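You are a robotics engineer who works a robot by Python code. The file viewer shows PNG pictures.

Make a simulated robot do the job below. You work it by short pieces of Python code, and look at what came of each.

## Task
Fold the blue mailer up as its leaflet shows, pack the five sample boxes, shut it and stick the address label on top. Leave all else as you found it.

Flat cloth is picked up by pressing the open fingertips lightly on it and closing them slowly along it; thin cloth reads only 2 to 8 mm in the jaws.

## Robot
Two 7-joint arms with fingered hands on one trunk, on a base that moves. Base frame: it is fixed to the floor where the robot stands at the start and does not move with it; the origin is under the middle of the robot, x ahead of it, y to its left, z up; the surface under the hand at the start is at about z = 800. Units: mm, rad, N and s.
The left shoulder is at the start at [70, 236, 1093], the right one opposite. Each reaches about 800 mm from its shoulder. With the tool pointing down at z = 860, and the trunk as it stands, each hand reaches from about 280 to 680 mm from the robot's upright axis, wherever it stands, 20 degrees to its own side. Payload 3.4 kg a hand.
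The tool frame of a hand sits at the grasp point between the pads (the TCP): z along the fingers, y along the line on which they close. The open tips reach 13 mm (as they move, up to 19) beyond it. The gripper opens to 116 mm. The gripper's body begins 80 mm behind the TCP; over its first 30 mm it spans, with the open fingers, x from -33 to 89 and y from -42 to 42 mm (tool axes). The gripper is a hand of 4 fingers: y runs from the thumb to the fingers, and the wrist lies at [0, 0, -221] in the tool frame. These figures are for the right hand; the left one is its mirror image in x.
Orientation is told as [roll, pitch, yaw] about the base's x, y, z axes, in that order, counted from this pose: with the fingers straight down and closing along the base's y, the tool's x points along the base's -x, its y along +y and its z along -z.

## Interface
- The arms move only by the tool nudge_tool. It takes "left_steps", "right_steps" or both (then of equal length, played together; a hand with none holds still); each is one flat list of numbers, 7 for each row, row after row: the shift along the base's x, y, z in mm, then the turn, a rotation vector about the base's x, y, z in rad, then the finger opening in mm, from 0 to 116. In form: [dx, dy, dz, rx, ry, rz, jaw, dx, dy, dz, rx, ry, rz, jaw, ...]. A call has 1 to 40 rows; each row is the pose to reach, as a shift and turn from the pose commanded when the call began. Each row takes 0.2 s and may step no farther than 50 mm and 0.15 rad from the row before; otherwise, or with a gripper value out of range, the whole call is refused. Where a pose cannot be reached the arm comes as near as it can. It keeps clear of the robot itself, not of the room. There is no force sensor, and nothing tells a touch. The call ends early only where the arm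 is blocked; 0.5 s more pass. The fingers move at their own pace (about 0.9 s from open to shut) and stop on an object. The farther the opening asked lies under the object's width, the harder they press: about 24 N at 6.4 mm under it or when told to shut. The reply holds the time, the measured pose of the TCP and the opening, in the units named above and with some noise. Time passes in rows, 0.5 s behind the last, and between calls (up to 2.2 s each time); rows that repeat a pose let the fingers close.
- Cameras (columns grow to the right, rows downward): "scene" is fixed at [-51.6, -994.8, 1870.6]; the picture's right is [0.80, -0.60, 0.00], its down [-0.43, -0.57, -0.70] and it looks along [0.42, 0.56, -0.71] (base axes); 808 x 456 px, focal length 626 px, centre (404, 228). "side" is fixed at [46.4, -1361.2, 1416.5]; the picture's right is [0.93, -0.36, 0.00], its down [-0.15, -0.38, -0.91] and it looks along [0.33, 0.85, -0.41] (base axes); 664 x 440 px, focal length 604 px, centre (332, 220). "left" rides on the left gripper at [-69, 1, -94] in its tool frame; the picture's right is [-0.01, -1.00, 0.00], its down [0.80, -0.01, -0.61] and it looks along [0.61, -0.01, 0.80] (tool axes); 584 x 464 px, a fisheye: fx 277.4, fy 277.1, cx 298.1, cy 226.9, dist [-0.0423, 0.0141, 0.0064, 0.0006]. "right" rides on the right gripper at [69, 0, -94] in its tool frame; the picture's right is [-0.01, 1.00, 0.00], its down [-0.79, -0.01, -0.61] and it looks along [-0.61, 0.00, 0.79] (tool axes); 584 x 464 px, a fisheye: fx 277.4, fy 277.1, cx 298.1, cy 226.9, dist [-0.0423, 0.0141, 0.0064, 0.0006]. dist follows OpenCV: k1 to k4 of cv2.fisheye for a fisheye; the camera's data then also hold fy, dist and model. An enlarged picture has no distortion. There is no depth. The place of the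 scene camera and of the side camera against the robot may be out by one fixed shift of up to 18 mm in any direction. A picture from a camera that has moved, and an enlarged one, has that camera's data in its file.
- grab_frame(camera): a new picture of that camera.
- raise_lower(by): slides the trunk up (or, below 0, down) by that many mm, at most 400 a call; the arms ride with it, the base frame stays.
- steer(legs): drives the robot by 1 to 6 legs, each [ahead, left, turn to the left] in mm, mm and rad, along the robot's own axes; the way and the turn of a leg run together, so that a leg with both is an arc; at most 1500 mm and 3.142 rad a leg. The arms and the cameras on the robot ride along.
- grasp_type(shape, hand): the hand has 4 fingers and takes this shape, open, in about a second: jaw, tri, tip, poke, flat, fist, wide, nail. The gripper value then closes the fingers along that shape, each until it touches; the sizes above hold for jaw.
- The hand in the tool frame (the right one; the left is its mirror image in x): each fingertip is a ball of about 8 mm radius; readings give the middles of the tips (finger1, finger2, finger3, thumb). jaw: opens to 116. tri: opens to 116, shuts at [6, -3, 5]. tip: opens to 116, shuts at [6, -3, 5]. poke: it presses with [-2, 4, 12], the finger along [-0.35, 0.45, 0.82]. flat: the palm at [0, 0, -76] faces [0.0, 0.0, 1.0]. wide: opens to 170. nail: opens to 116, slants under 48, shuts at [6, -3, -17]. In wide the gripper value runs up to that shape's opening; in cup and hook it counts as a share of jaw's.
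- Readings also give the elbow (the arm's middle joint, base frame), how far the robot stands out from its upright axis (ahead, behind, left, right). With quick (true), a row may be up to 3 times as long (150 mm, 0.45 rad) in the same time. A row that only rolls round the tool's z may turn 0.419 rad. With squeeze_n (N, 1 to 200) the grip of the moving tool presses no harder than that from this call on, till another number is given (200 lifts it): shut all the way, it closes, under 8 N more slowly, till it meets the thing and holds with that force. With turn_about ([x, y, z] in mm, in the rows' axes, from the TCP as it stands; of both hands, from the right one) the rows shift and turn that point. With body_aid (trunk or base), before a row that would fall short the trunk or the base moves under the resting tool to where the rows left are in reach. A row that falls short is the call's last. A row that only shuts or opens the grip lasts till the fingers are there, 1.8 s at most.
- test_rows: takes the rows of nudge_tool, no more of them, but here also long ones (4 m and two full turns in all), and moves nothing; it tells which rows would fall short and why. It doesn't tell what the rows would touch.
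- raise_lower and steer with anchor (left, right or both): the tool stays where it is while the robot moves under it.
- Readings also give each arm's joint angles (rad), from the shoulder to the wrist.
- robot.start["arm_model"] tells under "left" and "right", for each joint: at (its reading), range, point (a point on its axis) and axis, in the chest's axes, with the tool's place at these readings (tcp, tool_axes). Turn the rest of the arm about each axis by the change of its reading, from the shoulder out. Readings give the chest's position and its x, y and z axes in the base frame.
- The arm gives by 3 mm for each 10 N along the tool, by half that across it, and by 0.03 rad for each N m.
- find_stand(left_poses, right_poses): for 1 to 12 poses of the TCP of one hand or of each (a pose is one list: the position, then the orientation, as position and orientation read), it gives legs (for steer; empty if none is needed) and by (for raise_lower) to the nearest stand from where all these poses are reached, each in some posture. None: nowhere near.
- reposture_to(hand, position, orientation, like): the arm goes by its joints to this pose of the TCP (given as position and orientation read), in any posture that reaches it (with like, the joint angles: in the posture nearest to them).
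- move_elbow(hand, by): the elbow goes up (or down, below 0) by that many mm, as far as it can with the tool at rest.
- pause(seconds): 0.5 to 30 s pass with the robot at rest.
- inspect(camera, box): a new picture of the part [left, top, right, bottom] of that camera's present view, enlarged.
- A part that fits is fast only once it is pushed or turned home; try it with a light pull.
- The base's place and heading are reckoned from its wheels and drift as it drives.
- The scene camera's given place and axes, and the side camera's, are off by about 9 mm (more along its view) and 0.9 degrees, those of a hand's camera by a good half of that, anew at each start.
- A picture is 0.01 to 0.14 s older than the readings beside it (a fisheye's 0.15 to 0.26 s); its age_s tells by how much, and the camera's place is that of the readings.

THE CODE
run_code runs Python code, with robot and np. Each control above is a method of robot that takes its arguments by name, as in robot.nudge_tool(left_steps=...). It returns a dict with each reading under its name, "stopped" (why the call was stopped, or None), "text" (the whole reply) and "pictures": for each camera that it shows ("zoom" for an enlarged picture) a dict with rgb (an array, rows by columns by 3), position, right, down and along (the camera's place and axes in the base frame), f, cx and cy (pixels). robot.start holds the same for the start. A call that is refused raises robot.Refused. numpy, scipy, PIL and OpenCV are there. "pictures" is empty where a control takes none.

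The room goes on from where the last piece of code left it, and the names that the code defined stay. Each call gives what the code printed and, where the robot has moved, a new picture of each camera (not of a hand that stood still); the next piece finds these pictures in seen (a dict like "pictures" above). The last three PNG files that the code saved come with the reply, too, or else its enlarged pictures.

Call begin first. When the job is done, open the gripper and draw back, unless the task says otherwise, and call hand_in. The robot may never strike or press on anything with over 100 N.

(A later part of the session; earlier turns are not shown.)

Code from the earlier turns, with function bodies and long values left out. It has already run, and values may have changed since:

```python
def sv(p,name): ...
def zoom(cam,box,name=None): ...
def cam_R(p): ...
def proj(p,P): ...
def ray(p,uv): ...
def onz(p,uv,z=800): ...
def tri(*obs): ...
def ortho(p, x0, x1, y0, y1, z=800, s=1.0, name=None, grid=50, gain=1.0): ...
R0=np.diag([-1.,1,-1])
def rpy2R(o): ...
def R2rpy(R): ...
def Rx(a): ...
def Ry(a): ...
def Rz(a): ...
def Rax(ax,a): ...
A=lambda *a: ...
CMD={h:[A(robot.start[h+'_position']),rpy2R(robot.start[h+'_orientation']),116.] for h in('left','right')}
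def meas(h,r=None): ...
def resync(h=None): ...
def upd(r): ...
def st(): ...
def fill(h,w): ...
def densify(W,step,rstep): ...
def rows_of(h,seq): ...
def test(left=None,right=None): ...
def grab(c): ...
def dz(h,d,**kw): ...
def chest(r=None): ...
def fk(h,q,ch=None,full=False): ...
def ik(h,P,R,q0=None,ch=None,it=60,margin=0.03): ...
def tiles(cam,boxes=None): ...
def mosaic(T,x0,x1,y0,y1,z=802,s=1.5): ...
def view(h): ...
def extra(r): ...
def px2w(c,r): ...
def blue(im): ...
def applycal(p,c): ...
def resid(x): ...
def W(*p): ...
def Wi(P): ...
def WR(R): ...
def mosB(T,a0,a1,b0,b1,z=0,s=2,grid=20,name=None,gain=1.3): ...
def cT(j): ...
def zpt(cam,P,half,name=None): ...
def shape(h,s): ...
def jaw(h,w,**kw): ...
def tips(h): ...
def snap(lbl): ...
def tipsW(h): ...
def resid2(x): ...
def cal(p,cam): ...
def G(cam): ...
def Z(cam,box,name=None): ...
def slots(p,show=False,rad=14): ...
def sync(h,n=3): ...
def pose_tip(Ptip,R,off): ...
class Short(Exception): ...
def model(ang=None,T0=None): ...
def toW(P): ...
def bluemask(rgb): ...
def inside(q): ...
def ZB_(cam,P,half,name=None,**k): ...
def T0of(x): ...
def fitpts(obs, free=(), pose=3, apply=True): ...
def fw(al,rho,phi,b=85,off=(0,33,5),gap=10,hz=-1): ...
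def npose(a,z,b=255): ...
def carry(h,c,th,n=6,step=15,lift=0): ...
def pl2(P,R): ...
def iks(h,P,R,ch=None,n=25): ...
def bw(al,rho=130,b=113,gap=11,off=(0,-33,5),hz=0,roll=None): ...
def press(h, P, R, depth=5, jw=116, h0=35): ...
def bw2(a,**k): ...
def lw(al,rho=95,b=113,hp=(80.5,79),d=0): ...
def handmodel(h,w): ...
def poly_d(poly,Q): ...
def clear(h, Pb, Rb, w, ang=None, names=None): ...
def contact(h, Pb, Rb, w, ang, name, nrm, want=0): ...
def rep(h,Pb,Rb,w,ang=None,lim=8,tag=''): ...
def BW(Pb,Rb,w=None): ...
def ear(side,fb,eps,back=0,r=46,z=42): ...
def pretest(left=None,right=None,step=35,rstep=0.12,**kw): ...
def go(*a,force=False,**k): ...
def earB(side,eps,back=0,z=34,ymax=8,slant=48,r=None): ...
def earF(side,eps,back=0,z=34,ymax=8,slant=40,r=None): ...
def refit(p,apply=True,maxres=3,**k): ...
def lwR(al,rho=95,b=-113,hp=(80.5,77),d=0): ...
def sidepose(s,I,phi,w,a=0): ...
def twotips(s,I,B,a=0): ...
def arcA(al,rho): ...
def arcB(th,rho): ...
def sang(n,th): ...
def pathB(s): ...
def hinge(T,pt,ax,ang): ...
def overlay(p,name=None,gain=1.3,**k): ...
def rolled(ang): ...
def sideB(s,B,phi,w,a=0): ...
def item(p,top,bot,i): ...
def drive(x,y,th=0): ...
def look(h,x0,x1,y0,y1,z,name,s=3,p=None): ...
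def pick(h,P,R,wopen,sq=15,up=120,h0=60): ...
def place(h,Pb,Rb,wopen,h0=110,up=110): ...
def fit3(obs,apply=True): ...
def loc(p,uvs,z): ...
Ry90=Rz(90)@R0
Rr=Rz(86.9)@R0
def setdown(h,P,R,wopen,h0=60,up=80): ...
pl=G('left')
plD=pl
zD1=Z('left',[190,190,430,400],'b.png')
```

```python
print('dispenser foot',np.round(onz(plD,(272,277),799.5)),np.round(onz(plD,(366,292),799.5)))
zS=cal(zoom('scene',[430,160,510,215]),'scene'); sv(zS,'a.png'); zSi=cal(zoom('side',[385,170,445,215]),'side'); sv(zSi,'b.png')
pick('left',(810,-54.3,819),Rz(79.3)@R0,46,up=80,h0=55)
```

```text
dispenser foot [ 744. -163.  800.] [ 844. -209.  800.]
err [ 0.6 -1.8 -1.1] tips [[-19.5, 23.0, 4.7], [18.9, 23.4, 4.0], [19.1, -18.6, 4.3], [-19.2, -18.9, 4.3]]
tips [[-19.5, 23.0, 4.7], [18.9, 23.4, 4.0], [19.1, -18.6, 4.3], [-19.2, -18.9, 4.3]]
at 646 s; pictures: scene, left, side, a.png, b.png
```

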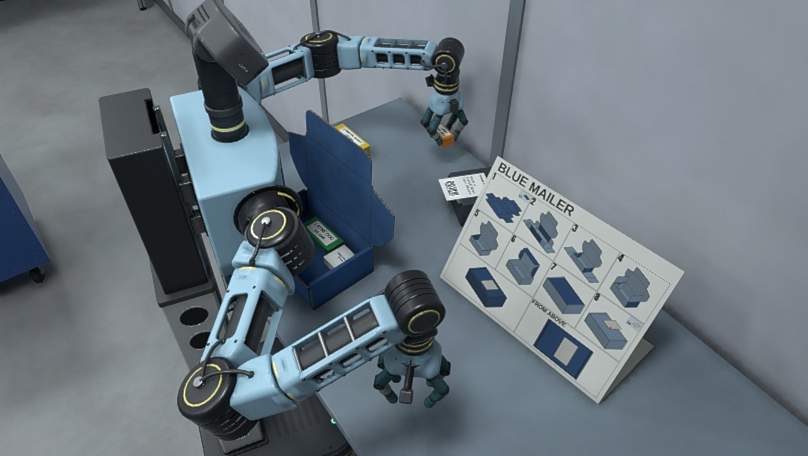

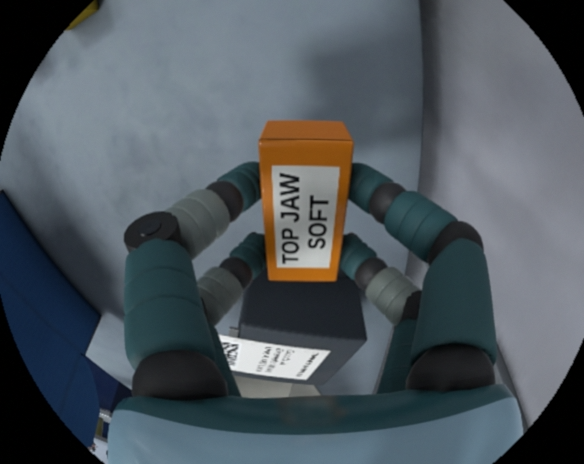

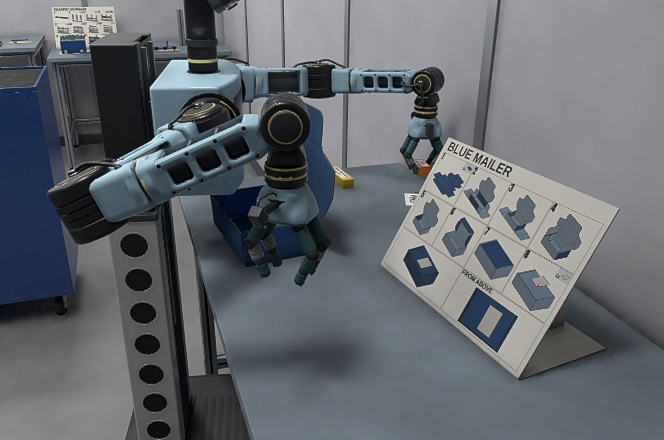

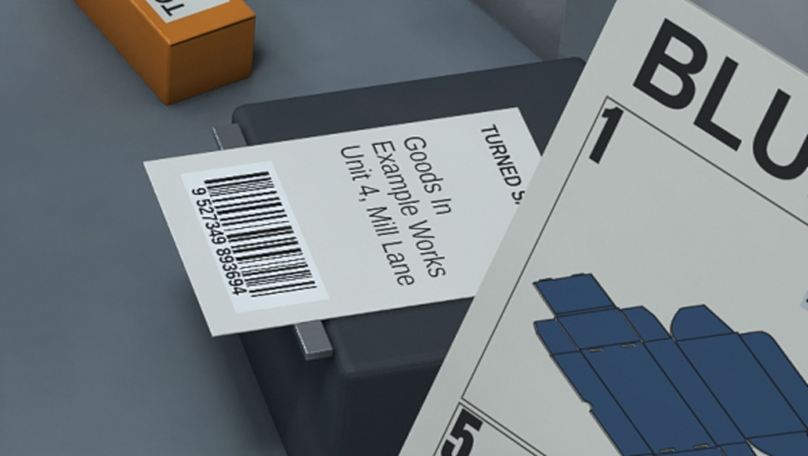

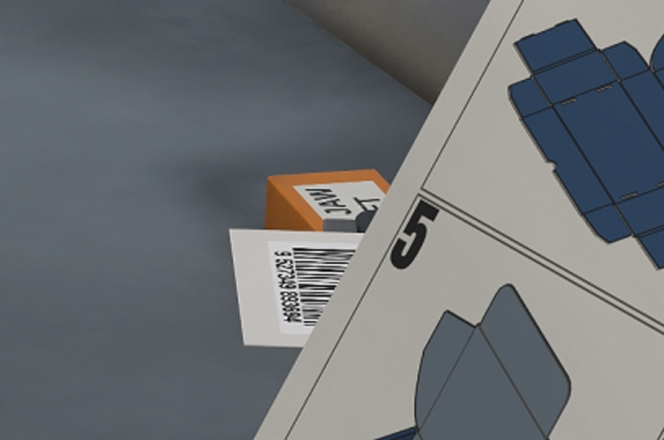

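```python
LB={}
LB['nl']=tri((zD1,(113,348)),(zS,(143,161)),(zSi,(229,229))); LB['nr']=tri((zD1,(100,421)),(zS,(212,336)),(zSi,(244,345))); LB['fl']=tri((zD1,(351,381)),(zS,(517,107)))
for k,v in LB.items(): print(k,np.round(v[0],1),v[1])
go(left=[((680,200,950),Rz(75)@R0)])
r=upd(robot.steer(legs=[[0,0,0.258]])); drive(-90,-125); st()
print(pretest(left=[BW(A(-30,120,140),Ry90),BW(A(-18,-62,130),Ry90),BW(A(-18,-62,19),Ry90)]))
```

```text
nl [ 705.6 -162.   875.6] [1.4, 2.0, 1.4]
nr [ 673.7 -230.5  875.1] [1.6, 1.9, 1.3]
fl [ 808.9 -209.9  876.2] [0.7, 0.7]
drive [-94.2, -126.4, -0.007] None []
left [297.5 260.8 948.3] rpy [ 0.   0.2 90.2] w 26.2 err [ 0.1  0.  -0.1] [ 0. -0.  0.] q [ 1.44  1.52 -1.24  2.01 -1.49  1.75  0.51] elb [  20.  379. 1114.]
right [ 104.1 -631.   980.5] rpy [ 0.1  0.1 60. ] w 39.4 err [0. 0. 0.] [-0. -0. -0.] q [ 1.82  2.25 -1.37  2.22 -1.45  1.99  0.49] elb [-175. -595. 1077.]
t 654.2 base [-94.2, -126.4, -0.007] chest z 1108.7 stopped None
([], 18)
at 654 s; pictures: scene, right, left, side
```

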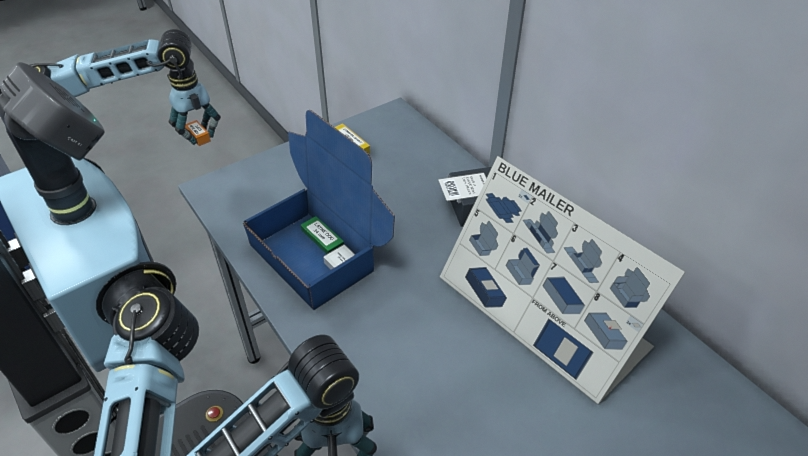

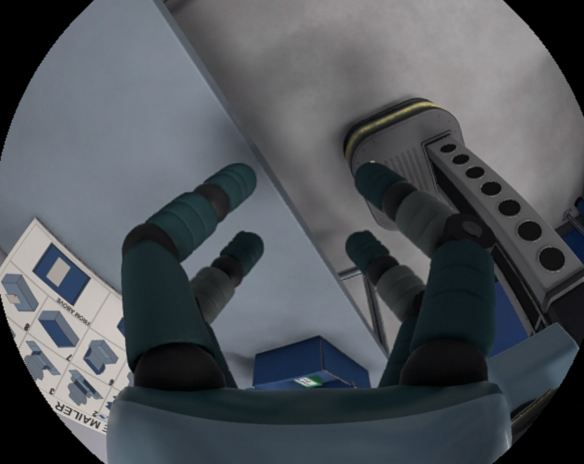

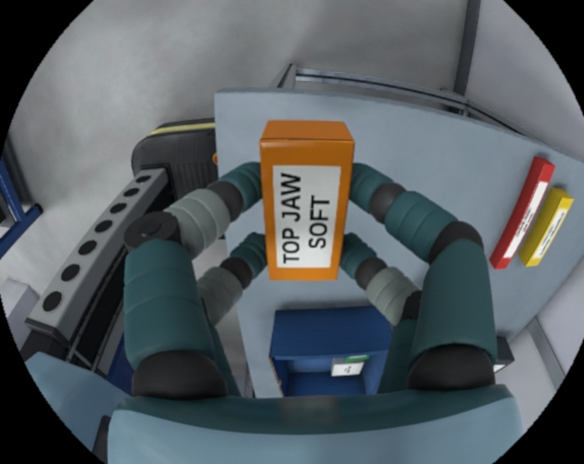

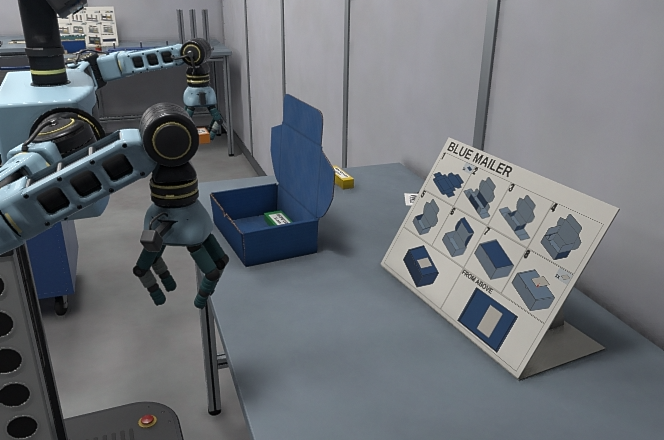

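```python
go(left=[BW(A(-30,130,150),Ry90),BW(A(-20,10,150),Ry90)]); sync('left',2); pl=G('left'); overlay(pl,'a.png',s=1.5,only=['base','F','Bk','bL','bR'])
```

```text
at 658 s; pictures: scene, left, side, a.png
```

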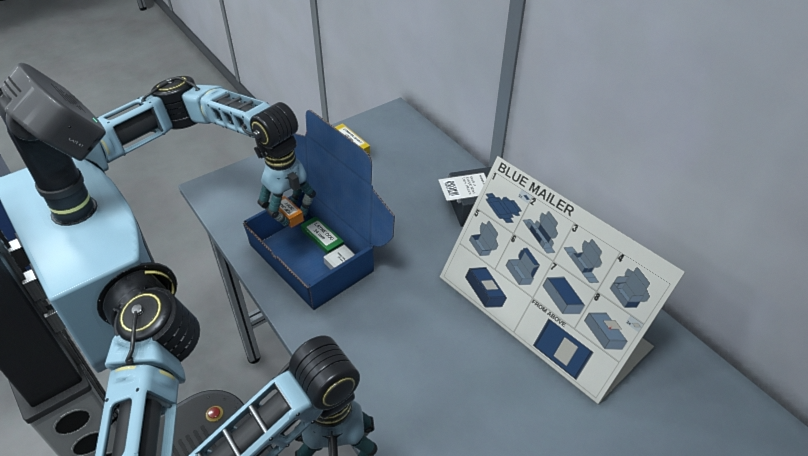

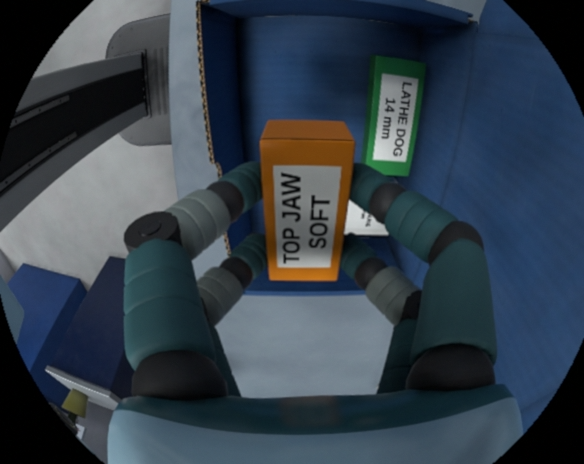

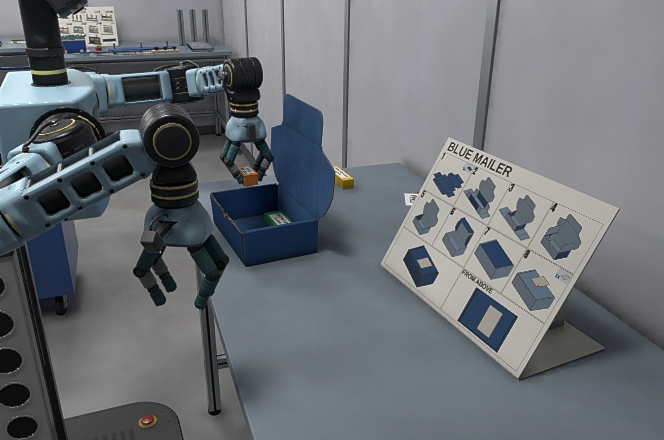

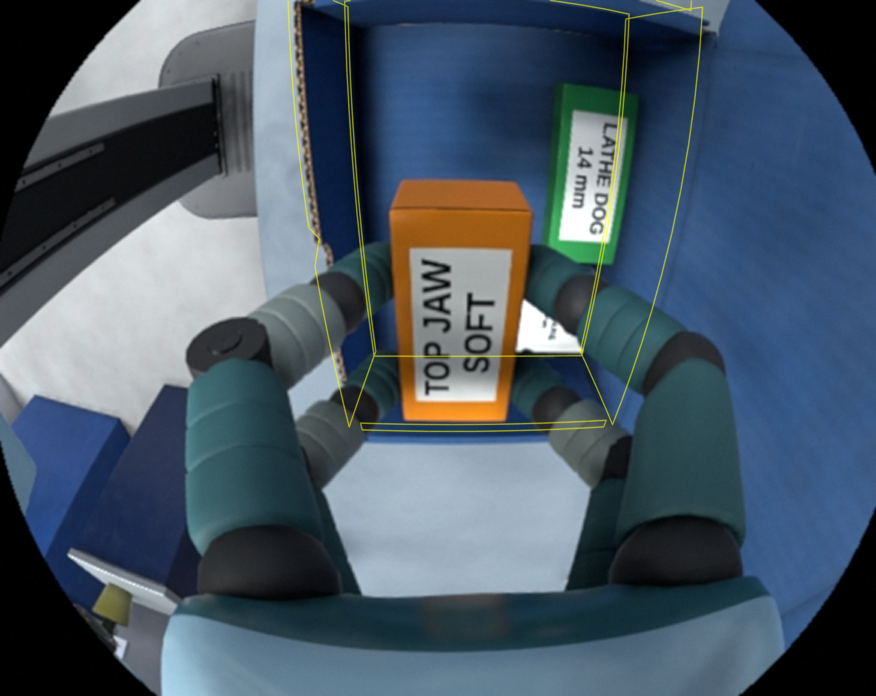

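```python
fit3([(pl,(-86,0,66),(220,170)),(pl,(-88,122.5,76),(199,2)),(pl,(79,118,78),(468,22)),(pl,(-79,118,0),(243,18)),(pl,(-79,-127.5,77),(243,295))])
print('green',loc(pl,[(374,57),(425,64),(408,175),(364,173)],25))
overlay(pl,'a.png',only=['base','F','Bk','bL','bR'])
rep('left',A(-21,-64,19.5),Ry90,40)
place('left',(-21,-64,19.5),Ry90,40)
go(left=[BW(A(-15,-20,150),Ry90,116)]); pl=G('left'); overlay(pl,'b.png',only=['base','F','Bk','bL','bR'])
```

```text
fit [  4.1 -11.   -0.8] res [0.4 0.8 3.8 3.2 1.7]
BX [ 353.  -135.4  802. ] 2.26
green [[ 29.9  83.8]
 [ 74.2  85.2]
 [ 74.8 -20. ]
 [ 31.4 -20.6]]
 [-21. -64.  20.] {'base': (6.9, 'tip'), 'F': (4.7, 'dist')}
err [-0.8  0.2 -0.1]
[[-19.6, 29.1, 5.3], [18.9, 28.9, 3.8], [18.9, -28.3, 4.0], [-18.3, -27.8, 4.9]]
at 670 s; pictures: scene, left, side, a.png, b.png
```

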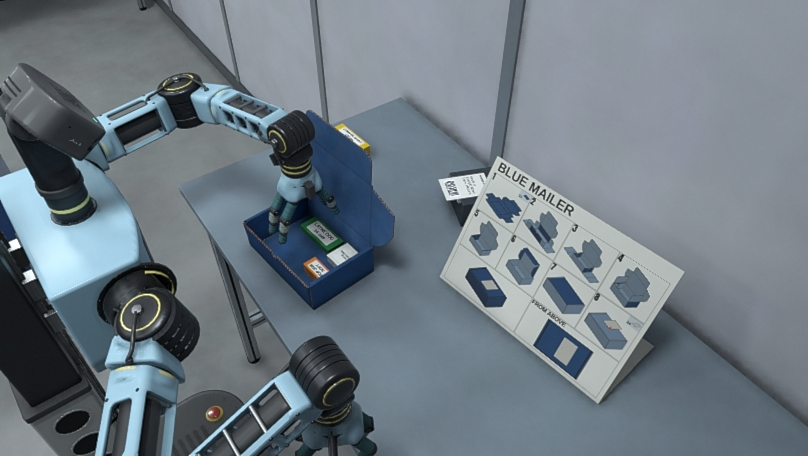

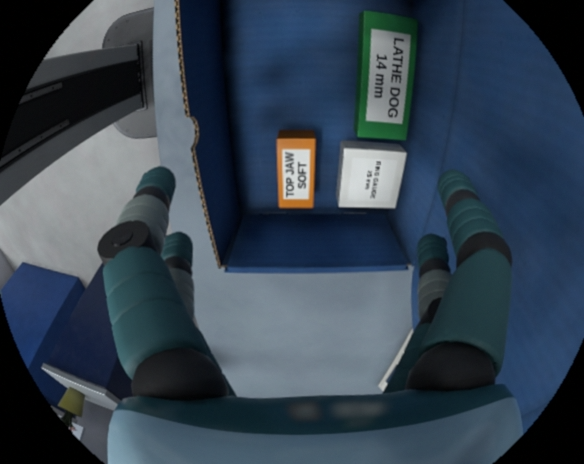

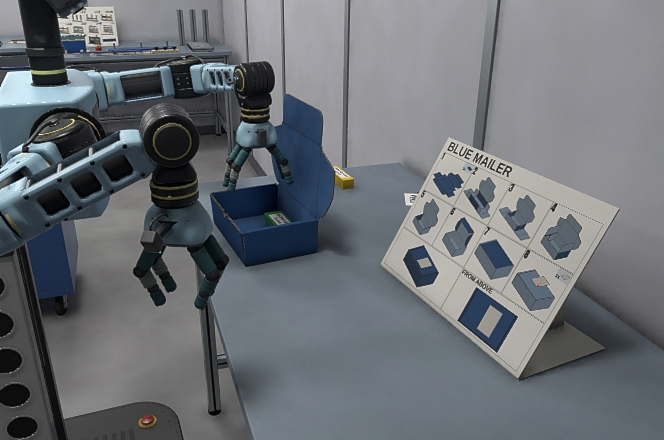

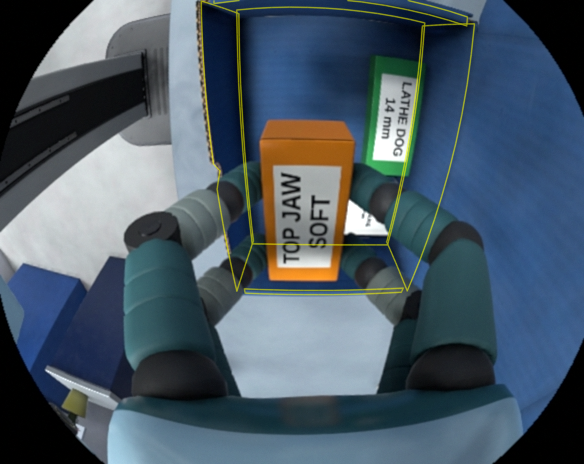

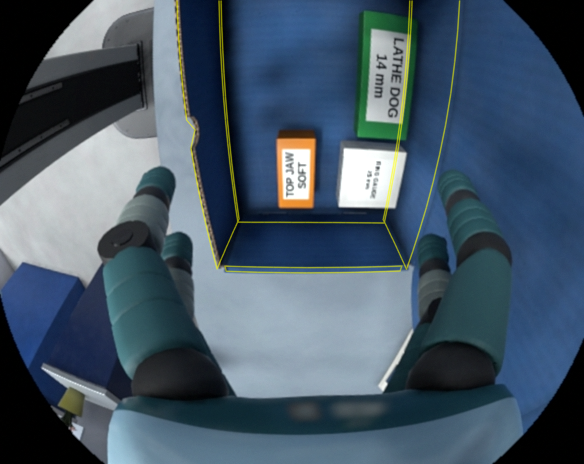

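```python
def nearpush(a,b,z=13,w=76,tilt=14):
    Rb=Ry(-tilt)@Rz(90)@R0; return (A(a,b,z)-Rb@A(0,w/2+8,4.6),Rb,w)
print('orange',loc(pl,[(277,138),(315,138),(313,208),(279,207)],24.5),'white',loc(pl,[(344,148),(406,153),(396,208),(338,207)],22))
rep('left',*nearpush(-49,-64)); rep('left',*nearpush(-17,-64))
go(left=[BW(*nearpush(-49,-64,110))]); sync('left',2); go(left=[BW(*nearpush(-49,-64,50)),BW(*nearpush(-49,-64))],step=12); print(np.round(meas('left')[0]-CMD['left'][0],1))
go(left=[BW(*nearpush(-18,-64))],step=4); go(left=[BW(*nearpush(-26,-64))],step=4); go(left=[BW(*nearpush(-30,-64,120))],step=20)
go(left=[BW(A(-15,-20,150),Ry90,116)]); pl=G('left'); overlay(pl,'b.png',only=['base','F','Bk','bL','bR'])
go(left=[BW(A(-40,200,150),Ry90,50),((330,220,930),Rz(90)@R0)])
drive(70,-70)
go(left=[((660,160,900),Rz(90)@R0,116)]); sync('left',2); pl=G('left'); z1=look('left',570,710,70,280,828,'a.png',s=4,p=pl); print(pl['position'])
```

```text
orange [[-32.2 -23.2]
 [ -0.9 -23.1]
 [ -0.6 -92.2]
 [-32.6 -91.2]] white [[ 24.3 -32.3]
 [ 81.7 -33.3]
 [ 82.7 -92.3]
 [ 23.5 -92.4]]
 [ -5. -64.  29.] {'base': (5.0, 'tip'), 'F': (4.7, 'dist')}
 [ 27. -64.  29.] {'base': (5.0, 'tip'), 'Bk': (1.6, 'tip'), 'lid': (3.0, 'dist')}
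[1.6 1.2 1.5]
drive [77.0, -73.8, -0.003] None []
[657.27179939 226.63136932 996.26488311]
at 691 s; pictures: scene, right, left, side, b.png, a.png
```

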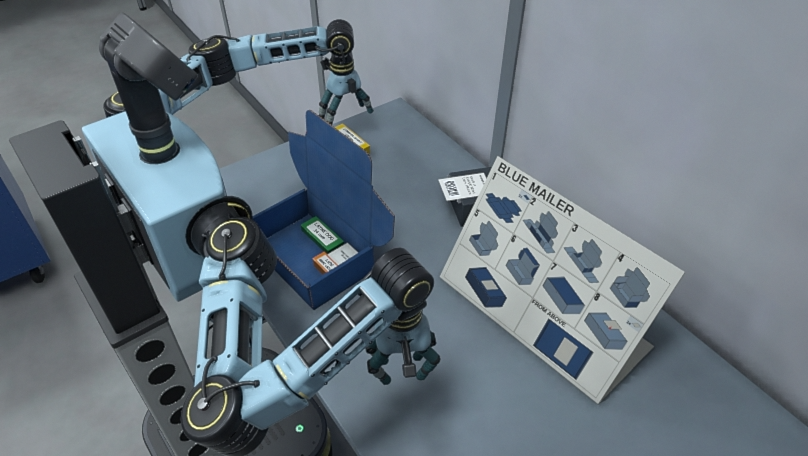

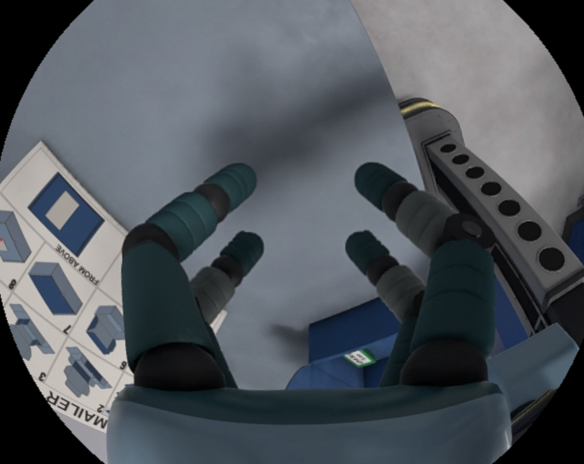

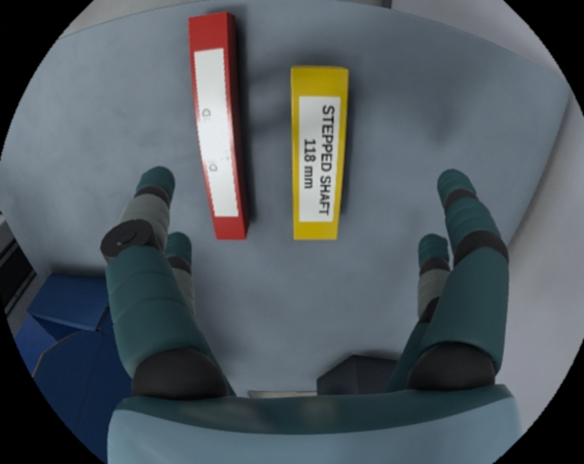

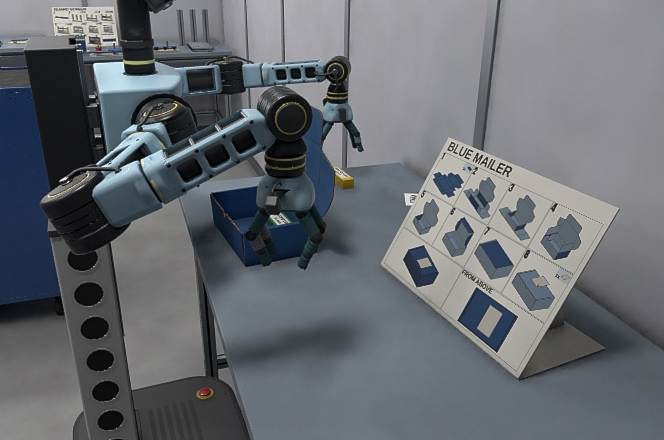

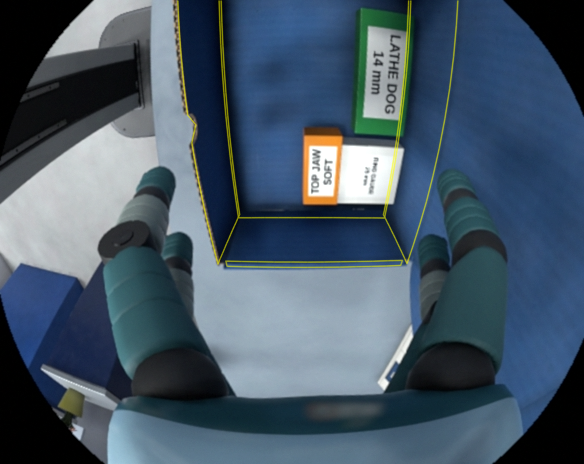

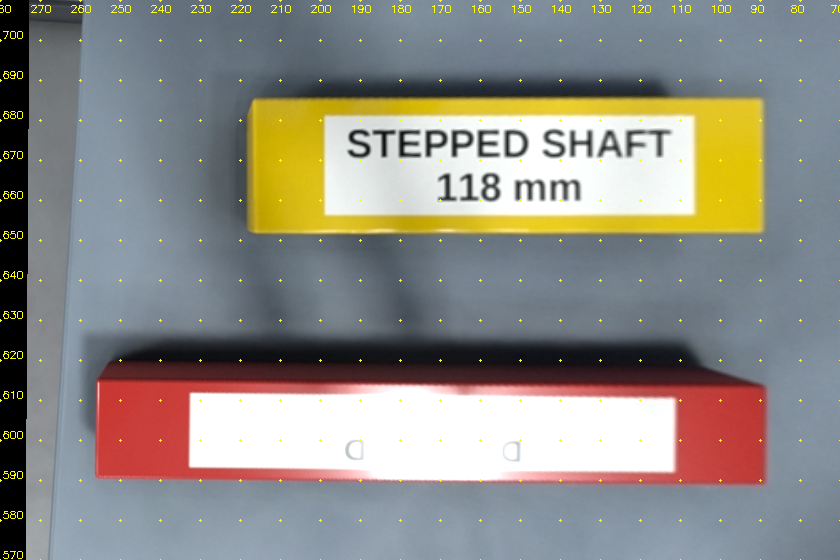

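```python
pick('left',(668.5,154,821),Rz(90)@R0,46,up=110,h0=55)
go(left=[((500,240,945),)]); drive(-60,-100)
go(left=[BW(A(-30,170,150),Ry90),BW(A(-20,25,150),Ry90)]); sync('left',2); pl=G('left'); overlay(pl,'a.png',s=1.5,only=['base','F','Bk','bL','bR'])
```

```text
err [-1.4 -1.  -2. ] tips [[-18.8, 23.1, 5.4], [18.6, 23.2, 4.3], [19.6, -22.0, 4.0], [-19.4, -20.9, 4.0]]
tips [[-18.8, 23.1, 5.4], [18.6, 23.2, 4.3], [19.6, -22.0, 4.0], [-19.4, -20.9, 4.0]]
drive [-65.2, -93.5, -0.001] None []
at 709 s; pictures: scene, right, left, side, a.png
```

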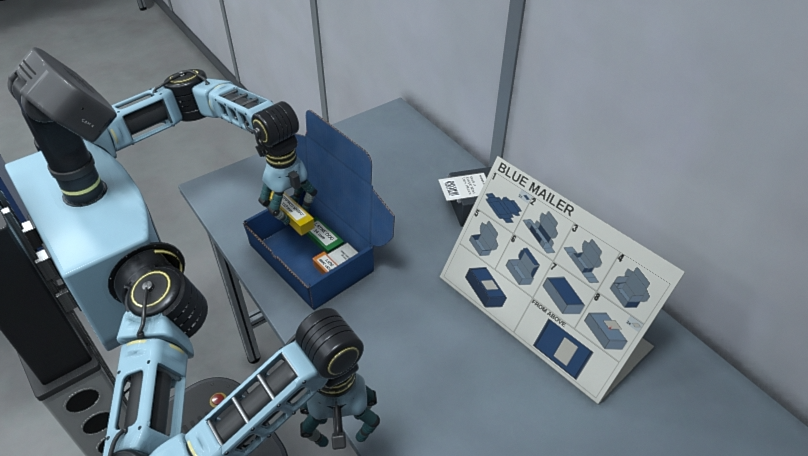

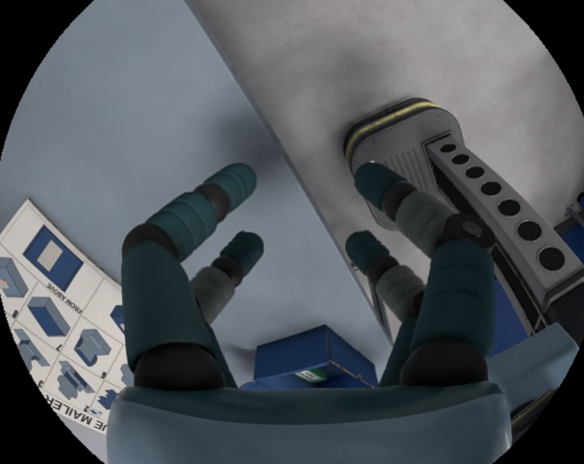

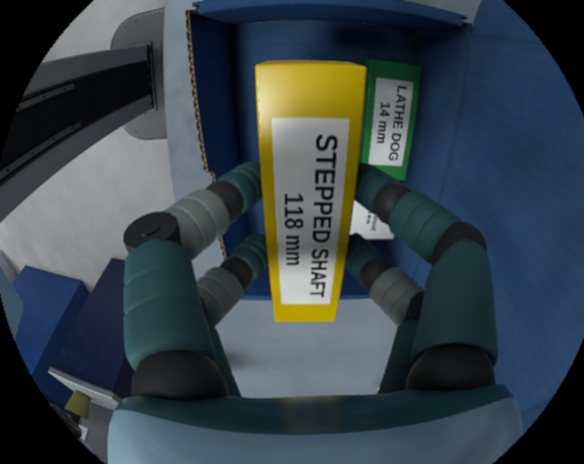

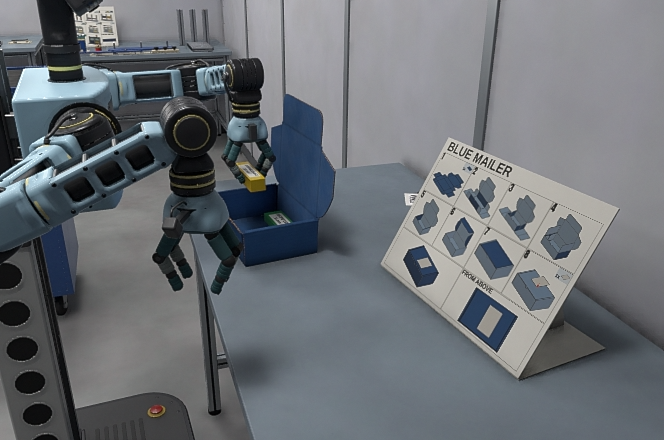

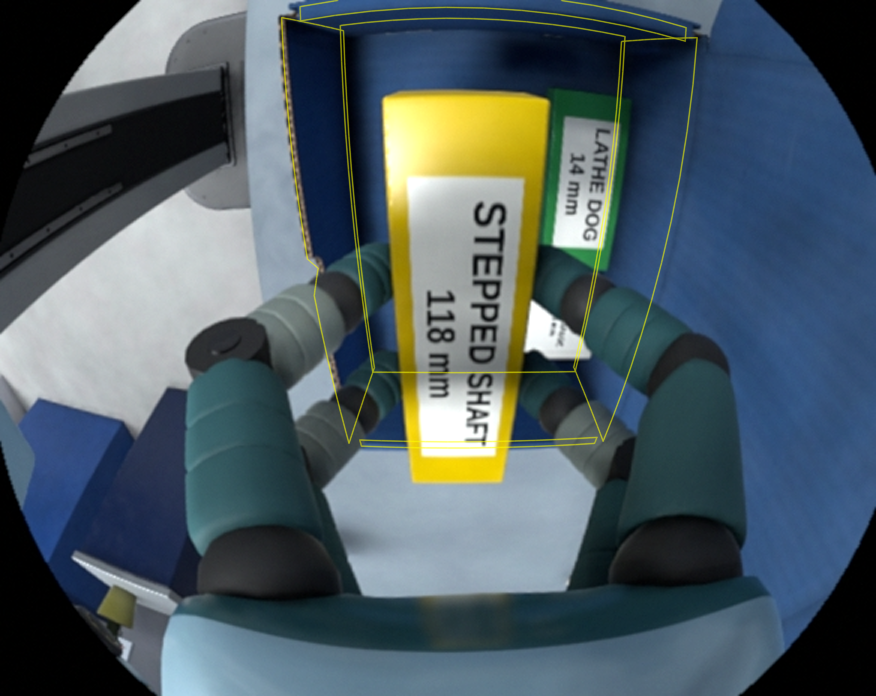

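```python
import inspect as _i
st()
p=G('left'); overlay(p,'ov.png',s=2)
```

```text
left [ 332.4 -113.7  952.6] rpy [-0.1  0.  92.3] w 29.4 err [0. 0. 0.] [-0.  0.  0.] q [ 1.53  0.26 -1.33  1.75 -1.57  1.8   1.53] elb [ 279.  182. 1106.]
right [ 132.1 -599.   980.2] rpy [ 0.1  0.1 59.7] w 39.4 err [ 0.7  0.5 -0.6] [ 0.1 -0.1 -0. ] q [ 1.82  2.26 -1.36  2.22 -1.45  1.99  0.49] elb [-146. -562. 1076.]
t 709.4 base [-65.2, -93.5, -0.001] chest z 1110.1 stopped None
at 709 s; pictures: ov.png
```

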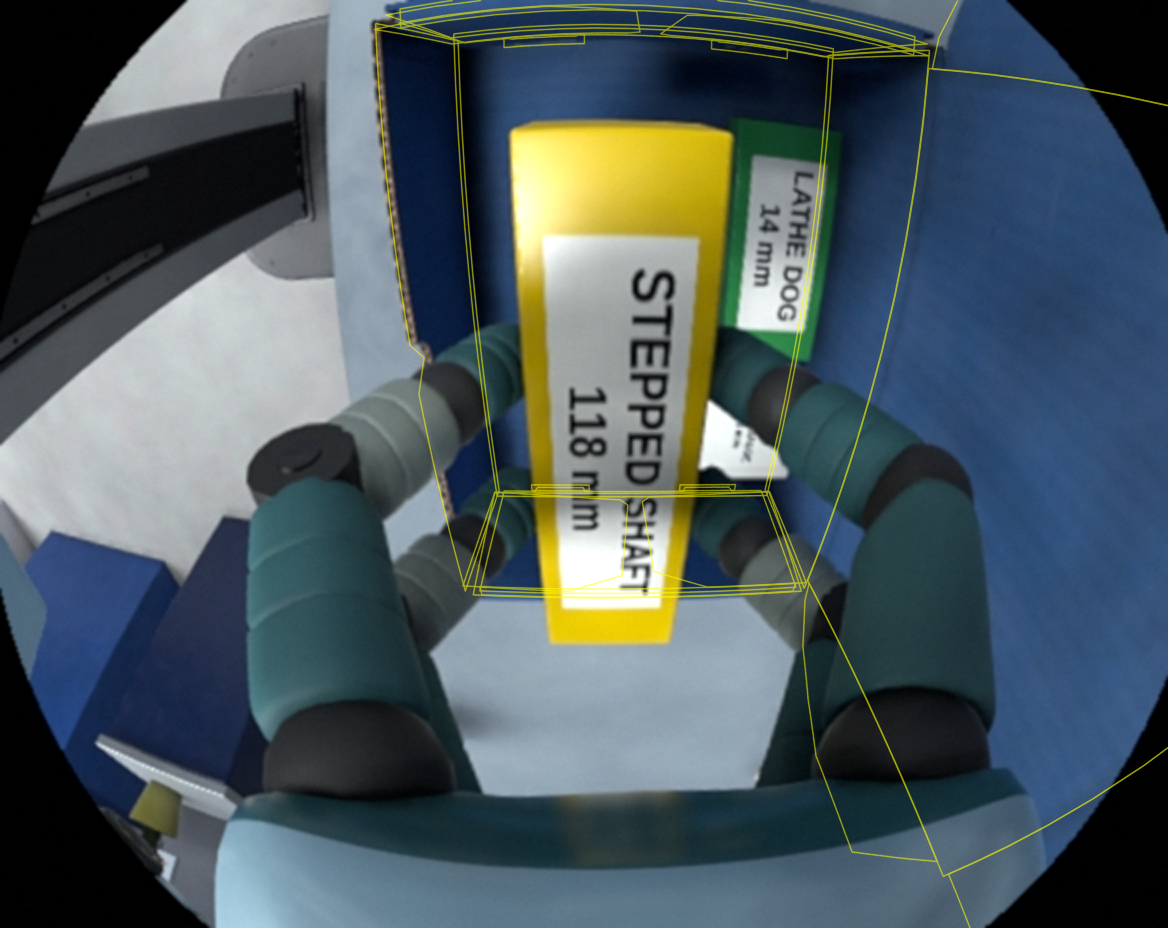

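```python
for a in(-14,-10,-6):
    for w in (30,42):
        rep('left',A(a,43,21.5),Ry90,w,tag=f'a{a} w{w}',lim=12)
for a in (-45,-25,-4):
    Pb,Rb,w=nearpush(a,43); rep('left',Pb,Rb,w,tag=f'push{a}',lim=12)
print(tips('left'))
```

```text
a-14 w30 [-14.  43.  22.] {'base': (8.9, 'tip'), 'table': (11.9, 'tip')}
a-14 w42 [-14.  43.  22.] {'base': (8.9, 'tip'), 'F': (11.4, 'dist'), 'table': (11.9, 'tip')}
a-10 w30 [-10.  43.  22.] {'base': (8.9, 'tip'), 'table': (11.9, 'tip')}
a-10 w42 [-10.  43.  22.] {'base': (8.9, 'tip'), 'table': (11.9, 'tip')}
a-6 w30 [-6. 43. 22.] {'base': (8.9, 'tip'), 'table': (11.9, 'tip')}
a-6 w42 [-6. 43. 22.] {'base': (8.9, 'tip'), 'table': (11.9, 'tip')}
push-45 [-1. 43. 29.] {'base': (5.0, 'tip'), 'F': (8.7, 'dist'), 'table': (8.0, 'tip')}
push-25 [19. 43. 29.] {'base': (5.0, 'tip'), 'Bk': (9.6, 'tip'), 'lid': (11.0, 'dist'), 'table': (8.0, 'tip')}
push-4 [40. 43. 29.] {'base': (5.0, 'tip'), 'Bk': (-9.8, 'dist', [159.0, 24.0]), 'lid': (-9.3, 'dist', [165.0, 24.0]), 'table': (8.0, 'tip')}
[[-19.2  23.2   3.5]
 [ 19.2  22.3   4.3]
 [ 19.6 -22.    4. ]
 [-19.3 -22.1   3.6]]
at 709 s; pictures: none, as the robot has not moved
```

```python
go(left=[BW(A(-14,43,130),Ry90)],step=20)
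place('left',A(-14,43,21.5),Ry90,41)
p=G('left'); overlay(p,'ov.png',s=2)
```

```text
err [-1.7  1.8  0. ]
[[-18.7, 28.5, 4.8], [19.1, 28.4, 5.1], [19.8, -27.8, 4.9], [-18.1, -28.8, 5.7]]
at 718 s; pictures: scene, left, side, ov.png
```

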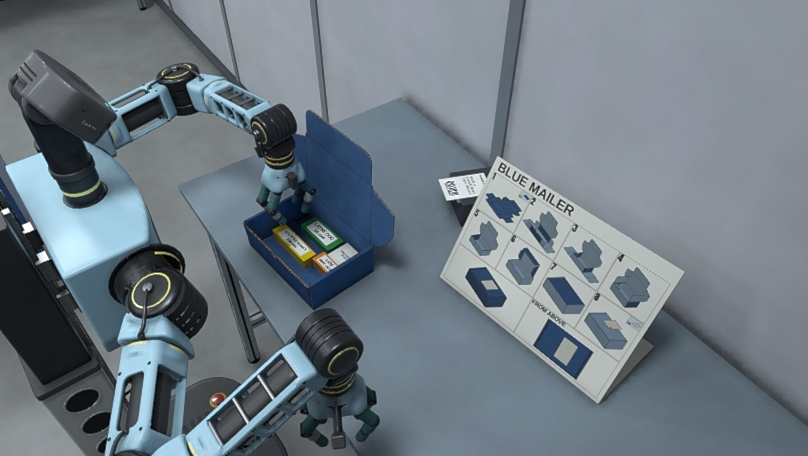

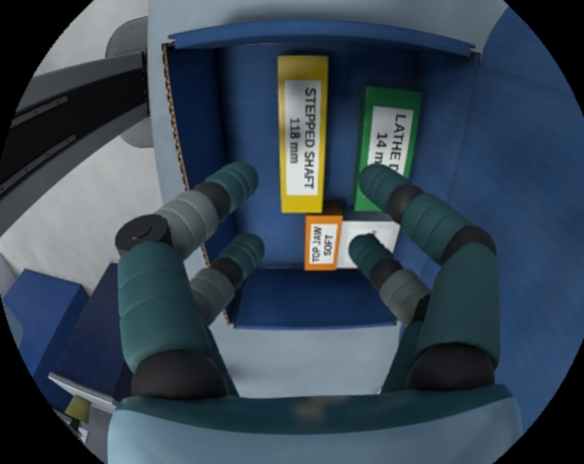

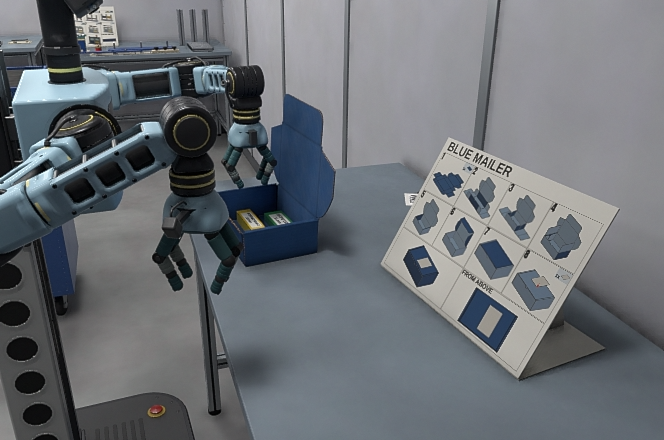

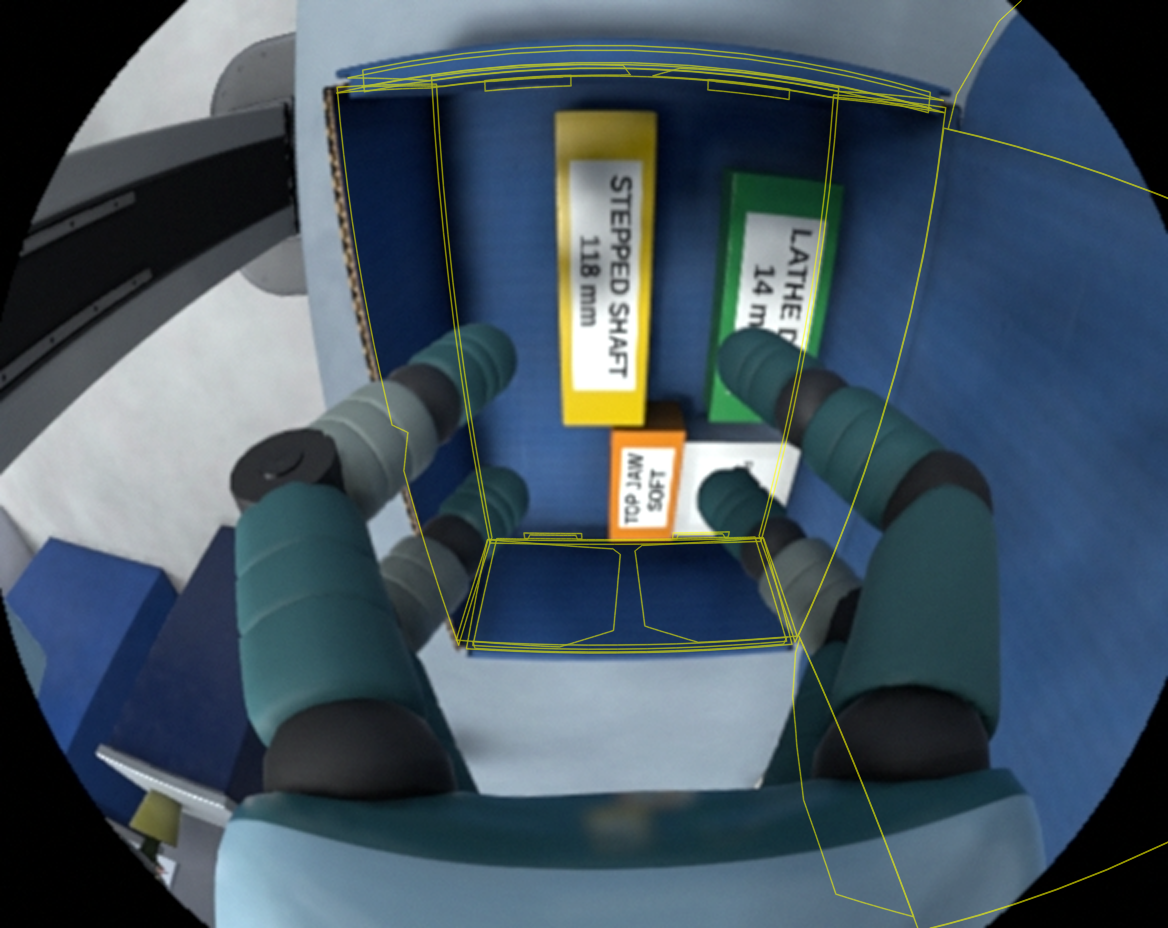

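```python
print('yellow',loc(p,[(556/2,112/2),(657/2,112/2),(646/2,425/2),(563/2,425/2)],30))
for z in (18,25,32): print('green',z,loc(p,[(730/2,171/2),(843/2,186/2),(711/2,420/2)],z))
print('orange',loc(p,[(611/2,431/2),(686/2,431/2),(610/2,538/2)],30))
for w,t in((76,14),(60,14),(50,20),(60,20)):
  for a in (-43,-20,-4):
    Pb,Rb,w=nearpush(a,43,w=w,tilt=t); rep('left',Pb,Rb,w,tag=f'w{w} t{t} push{a} fartip {np.round(Pb+Rb@A(0,-(w/2+8),4.6))}',lim=8)
for a in (-45,-35,-23):
    rep('left',A(a,43,18),R0,60,tag=f'side {a}',lim=12)
```

```text
yellow [[-29.9 106.2]
 [  4.1 106.4]
 [  4.3 -22.3]
 [-31.1 -22.2]]
green 18 [[ 33.2  84.8]
 [ 79.9  84.3]
 [ 35.2 -27.4]]
green 25 [[ 31.5  85.6]
 [ 76.7  85.2]
 [ 33.5 -22.8]]
green 32 [[ 29.9  86.5]
 [ 73.5  86. ]
 [ 31.8 -18.2]]
orange [[-10.6 -25.4]
 [ 21.9 -25.3]
 [-10.3 -90.8]]
w76 t14 push-43 fartip [46. 43. 35.] [ 1. 43. 29.] {'base': (5.0, 'tip')}
w76 t14 push-20 fartip [69. 43. 35.] [24. 43. 29.] {'base': (5.0, 'tip'), 'Bk': (4.6, 'tip'), 'lid': (6.0, 'dist')}
w76 t14 push-4 fartip [85. 43. 35.] [40. 43. 29.] {'base': (5.0, 'tip'), 'Bk': (-9.8, 'dist', [159.0, 24.0]), 'lid': (-9.3, 'dist', [165.0, 24.0])}
w60 t14 push-43 fartip [31. 43. 31.] [-7. 43. 27.] {'base': (5.0, 'tip'), 'F': (5.5, 'dist')}
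w60 t14 push-20 fartip [54. 43. 31.] [16. 43. 27.] {'base': (5.0, 'tip')}
w60 t14 push-4 fartip [70. 43. 31.] [32. 43. 27.] {'base': (5.0, 'tip'), 'Bk': (-0.2, 'dist', [161.0, 62.0]), 'lid': (-0.2, 'dist', [159.0, 62.0])}
w50 t20 push-43 fartip [19. 43. 36.] [-14.  43.  29.] {'base': (5.0, 'tip'), 'F': (-1.2, 'dist', [-129.0, 24.0]), 'table': (8.0, 'tip')}
w50 t20 push-20 fartip [42. 43. 36.] [ 9. 43. 29.] {'base': (5.0, 'tip'), 'table': (8.0, 'tip')}
w50 t20 push-4 fartip [58. 43. 36.] [25. 43. 29.] {'base': (5.0, 'tip'), 'table': (8.0, 'tip')}
w60 t20 push-43 fartip [28. 43. 39.] [-9. 43. 30.] {'base': (5.0, 'tip'), 'F': (1.3, 'dist')}
w60 t20 push-20 fartip [51. 43. 39.] [14. 43. 30.] {'base': (5.0, 'tip')}
w60 t20 push-4 fartip [67. 43. 39.] [30. 43. 30.] {'base': (5.0, 'tip'), 'Bk': (6.7, 'tip'), 'lid': (7.4, 'dist')}
side -45 [-45.  43.  18.] {'base': (5.4, 'tip'), 'F': (9.2, 'tip'), 'iL': (11.1, 'dist'), 'table': (8.4, 'tip')}
side -35 [-35.  43.  18.] {'base': (5.4, 'tip'), 'iL': (11.1, 'dist'), 'table': (8.4, 'tip')}
side -23 [-23.  43.  18.] {'base': (5.4, 'tip'), 'iL': (11.1, 'dist'), 'table': (8.4, 'tip')}
at 718 s; pictures: none, as the robot has not moved
```

```python
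for a,t in((-42,14),(-30,16),(-9,20)):
    Pb,Rb,w=nearpush(a,43,z=19,w=62,tilt=t); rep('left',Pb,Rb,w,tag=f'push{a} fartip {np.round(Pb+Rb@A(0,-(w/2+8),4.6))}',lim=9)
for a in(-29,-32,-35):
  for t in (0,5,10):
    for w in(25,33): rep('left',A(a,10,23),Ry(t)@Ry90,w,tag=f'red a{a} t{t} w{w}',lim=9)
Pb,Rb,w=nearpush(-42,43,z=19,w=62,tilt=14)
go(left=[BW(Pb+A(4,0,100),Rb,62)],step=20); jaw('left',62)
e=meas('left')[0]-CMD['left'][0]; print(e)
go(left=[BW(Pb+A(2,0,45),Rb)],step=15)
go(left=[BW(Pb,Rb)],step=8)
print(np.round([Wi(t) for t in tipsW('left')],1))
p=G('left'); overlay(p,'ov.png',s=1.5)
```

```text
push-42 fartip [34. 43. 38.] [-5. 43. 33.] {'F': (7.6, 'dist')}
push-30 fartip [45. 43. 40.] [ 6. 43. 34.] {}
push-9 fartip [64. 43. 46.] [26. 43. 37.] {}
red a-29 t0 w25 [-29.  10.  23.] {'F': (1.3, 'dist')}
red a-29 t0 w33 [-29.  10.  23.] {'F': (-1.1, 'dist', [-142.0, -9.0])}
red a-29 t5 w25 [-29.  10.  23.] {'base': (8.6, 'tip'), 'F': (4.9, 'dist')}
red a-29 t5 w33 [-29.  10.  23.] {'base': (8.3, 'tip'), 'F': (2.6, 'dist')}
red a-29 t10 w25 [-29.  10.  23.] {'base': (6.9, 'tip'), 'F': (8.7, 'dist')}
red a-29 t10 w33 [-29.  10.  23.] {'base': (6.2, 'tip'), 'F': (6.6, 'dist')}
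red a-32 t0 w25 [-32.  10.  23.] {'F': (-1.7, 'dist', [-141.0, -9.0])}
red a-32 t0 w33 [-32.  10.  23.] {'F': (-4.1, 'dist', [-142.0, -9.0])}
red a-32 t5 w25 [-32.  10.  23.] {'base': (8.6, 'tip'), 'F': (1.9, 'dist')}
red a-32 t5 w33 [-32.  10.  23.] {'base': (8.3, 'tip'), 'F': (-0.4, 'dist', [-146.0, -9.0])}
red a-32 t10 w25 [-32.  10.  23.] {'base': (6.9, 'tip'), 'F': (5.7, 'dist')}
red a-32 t10 w33 [-32.  10.  23.] {'base': (6.2, 'tip'), 'F': (3.6, 'dist')}
red a-35 t0 w25 [-35.  10.  23.] {'F': (-4.7, 'dist', [-141.0, -9.0])}
red a-35 t0 w33 [-35.  10.  23.] {'F': (-7.1, 'dist', [-142.0, -9.0])}
red a-35 t5 w25 [-35.  10.  23.] {'base': (8.6, 'tip'), 'F': (-1.1, 'dist', [-145.0, -9.0])}
red a-35 t5 w33 [-35.  10.  23.] {'base': (8.3, 'tip'), 'F': (-3.4, 'dist', [-146.0, -9.0])}
red a-35 t10 w25 [-35.  10.  23.] {'base': (6.9, 'tip'), 'F': (2.8, 'dist')}
red a-35 t10 w33 [-35.  10.  23.] {'base': (6.2, 'tip'), 'F': (0.6, 'dist', [-149.0, -9.0])}
[-0.33480321  0.17020533  0.60168573]
[[-42.8  61.4  18.6]
 [-41.   23.5  19.2]
 [ 32.1  23.   37.4]
 [ 31.6  62.   37.2]]
at 723 s; pictures: scene, left, side, ov.png
```

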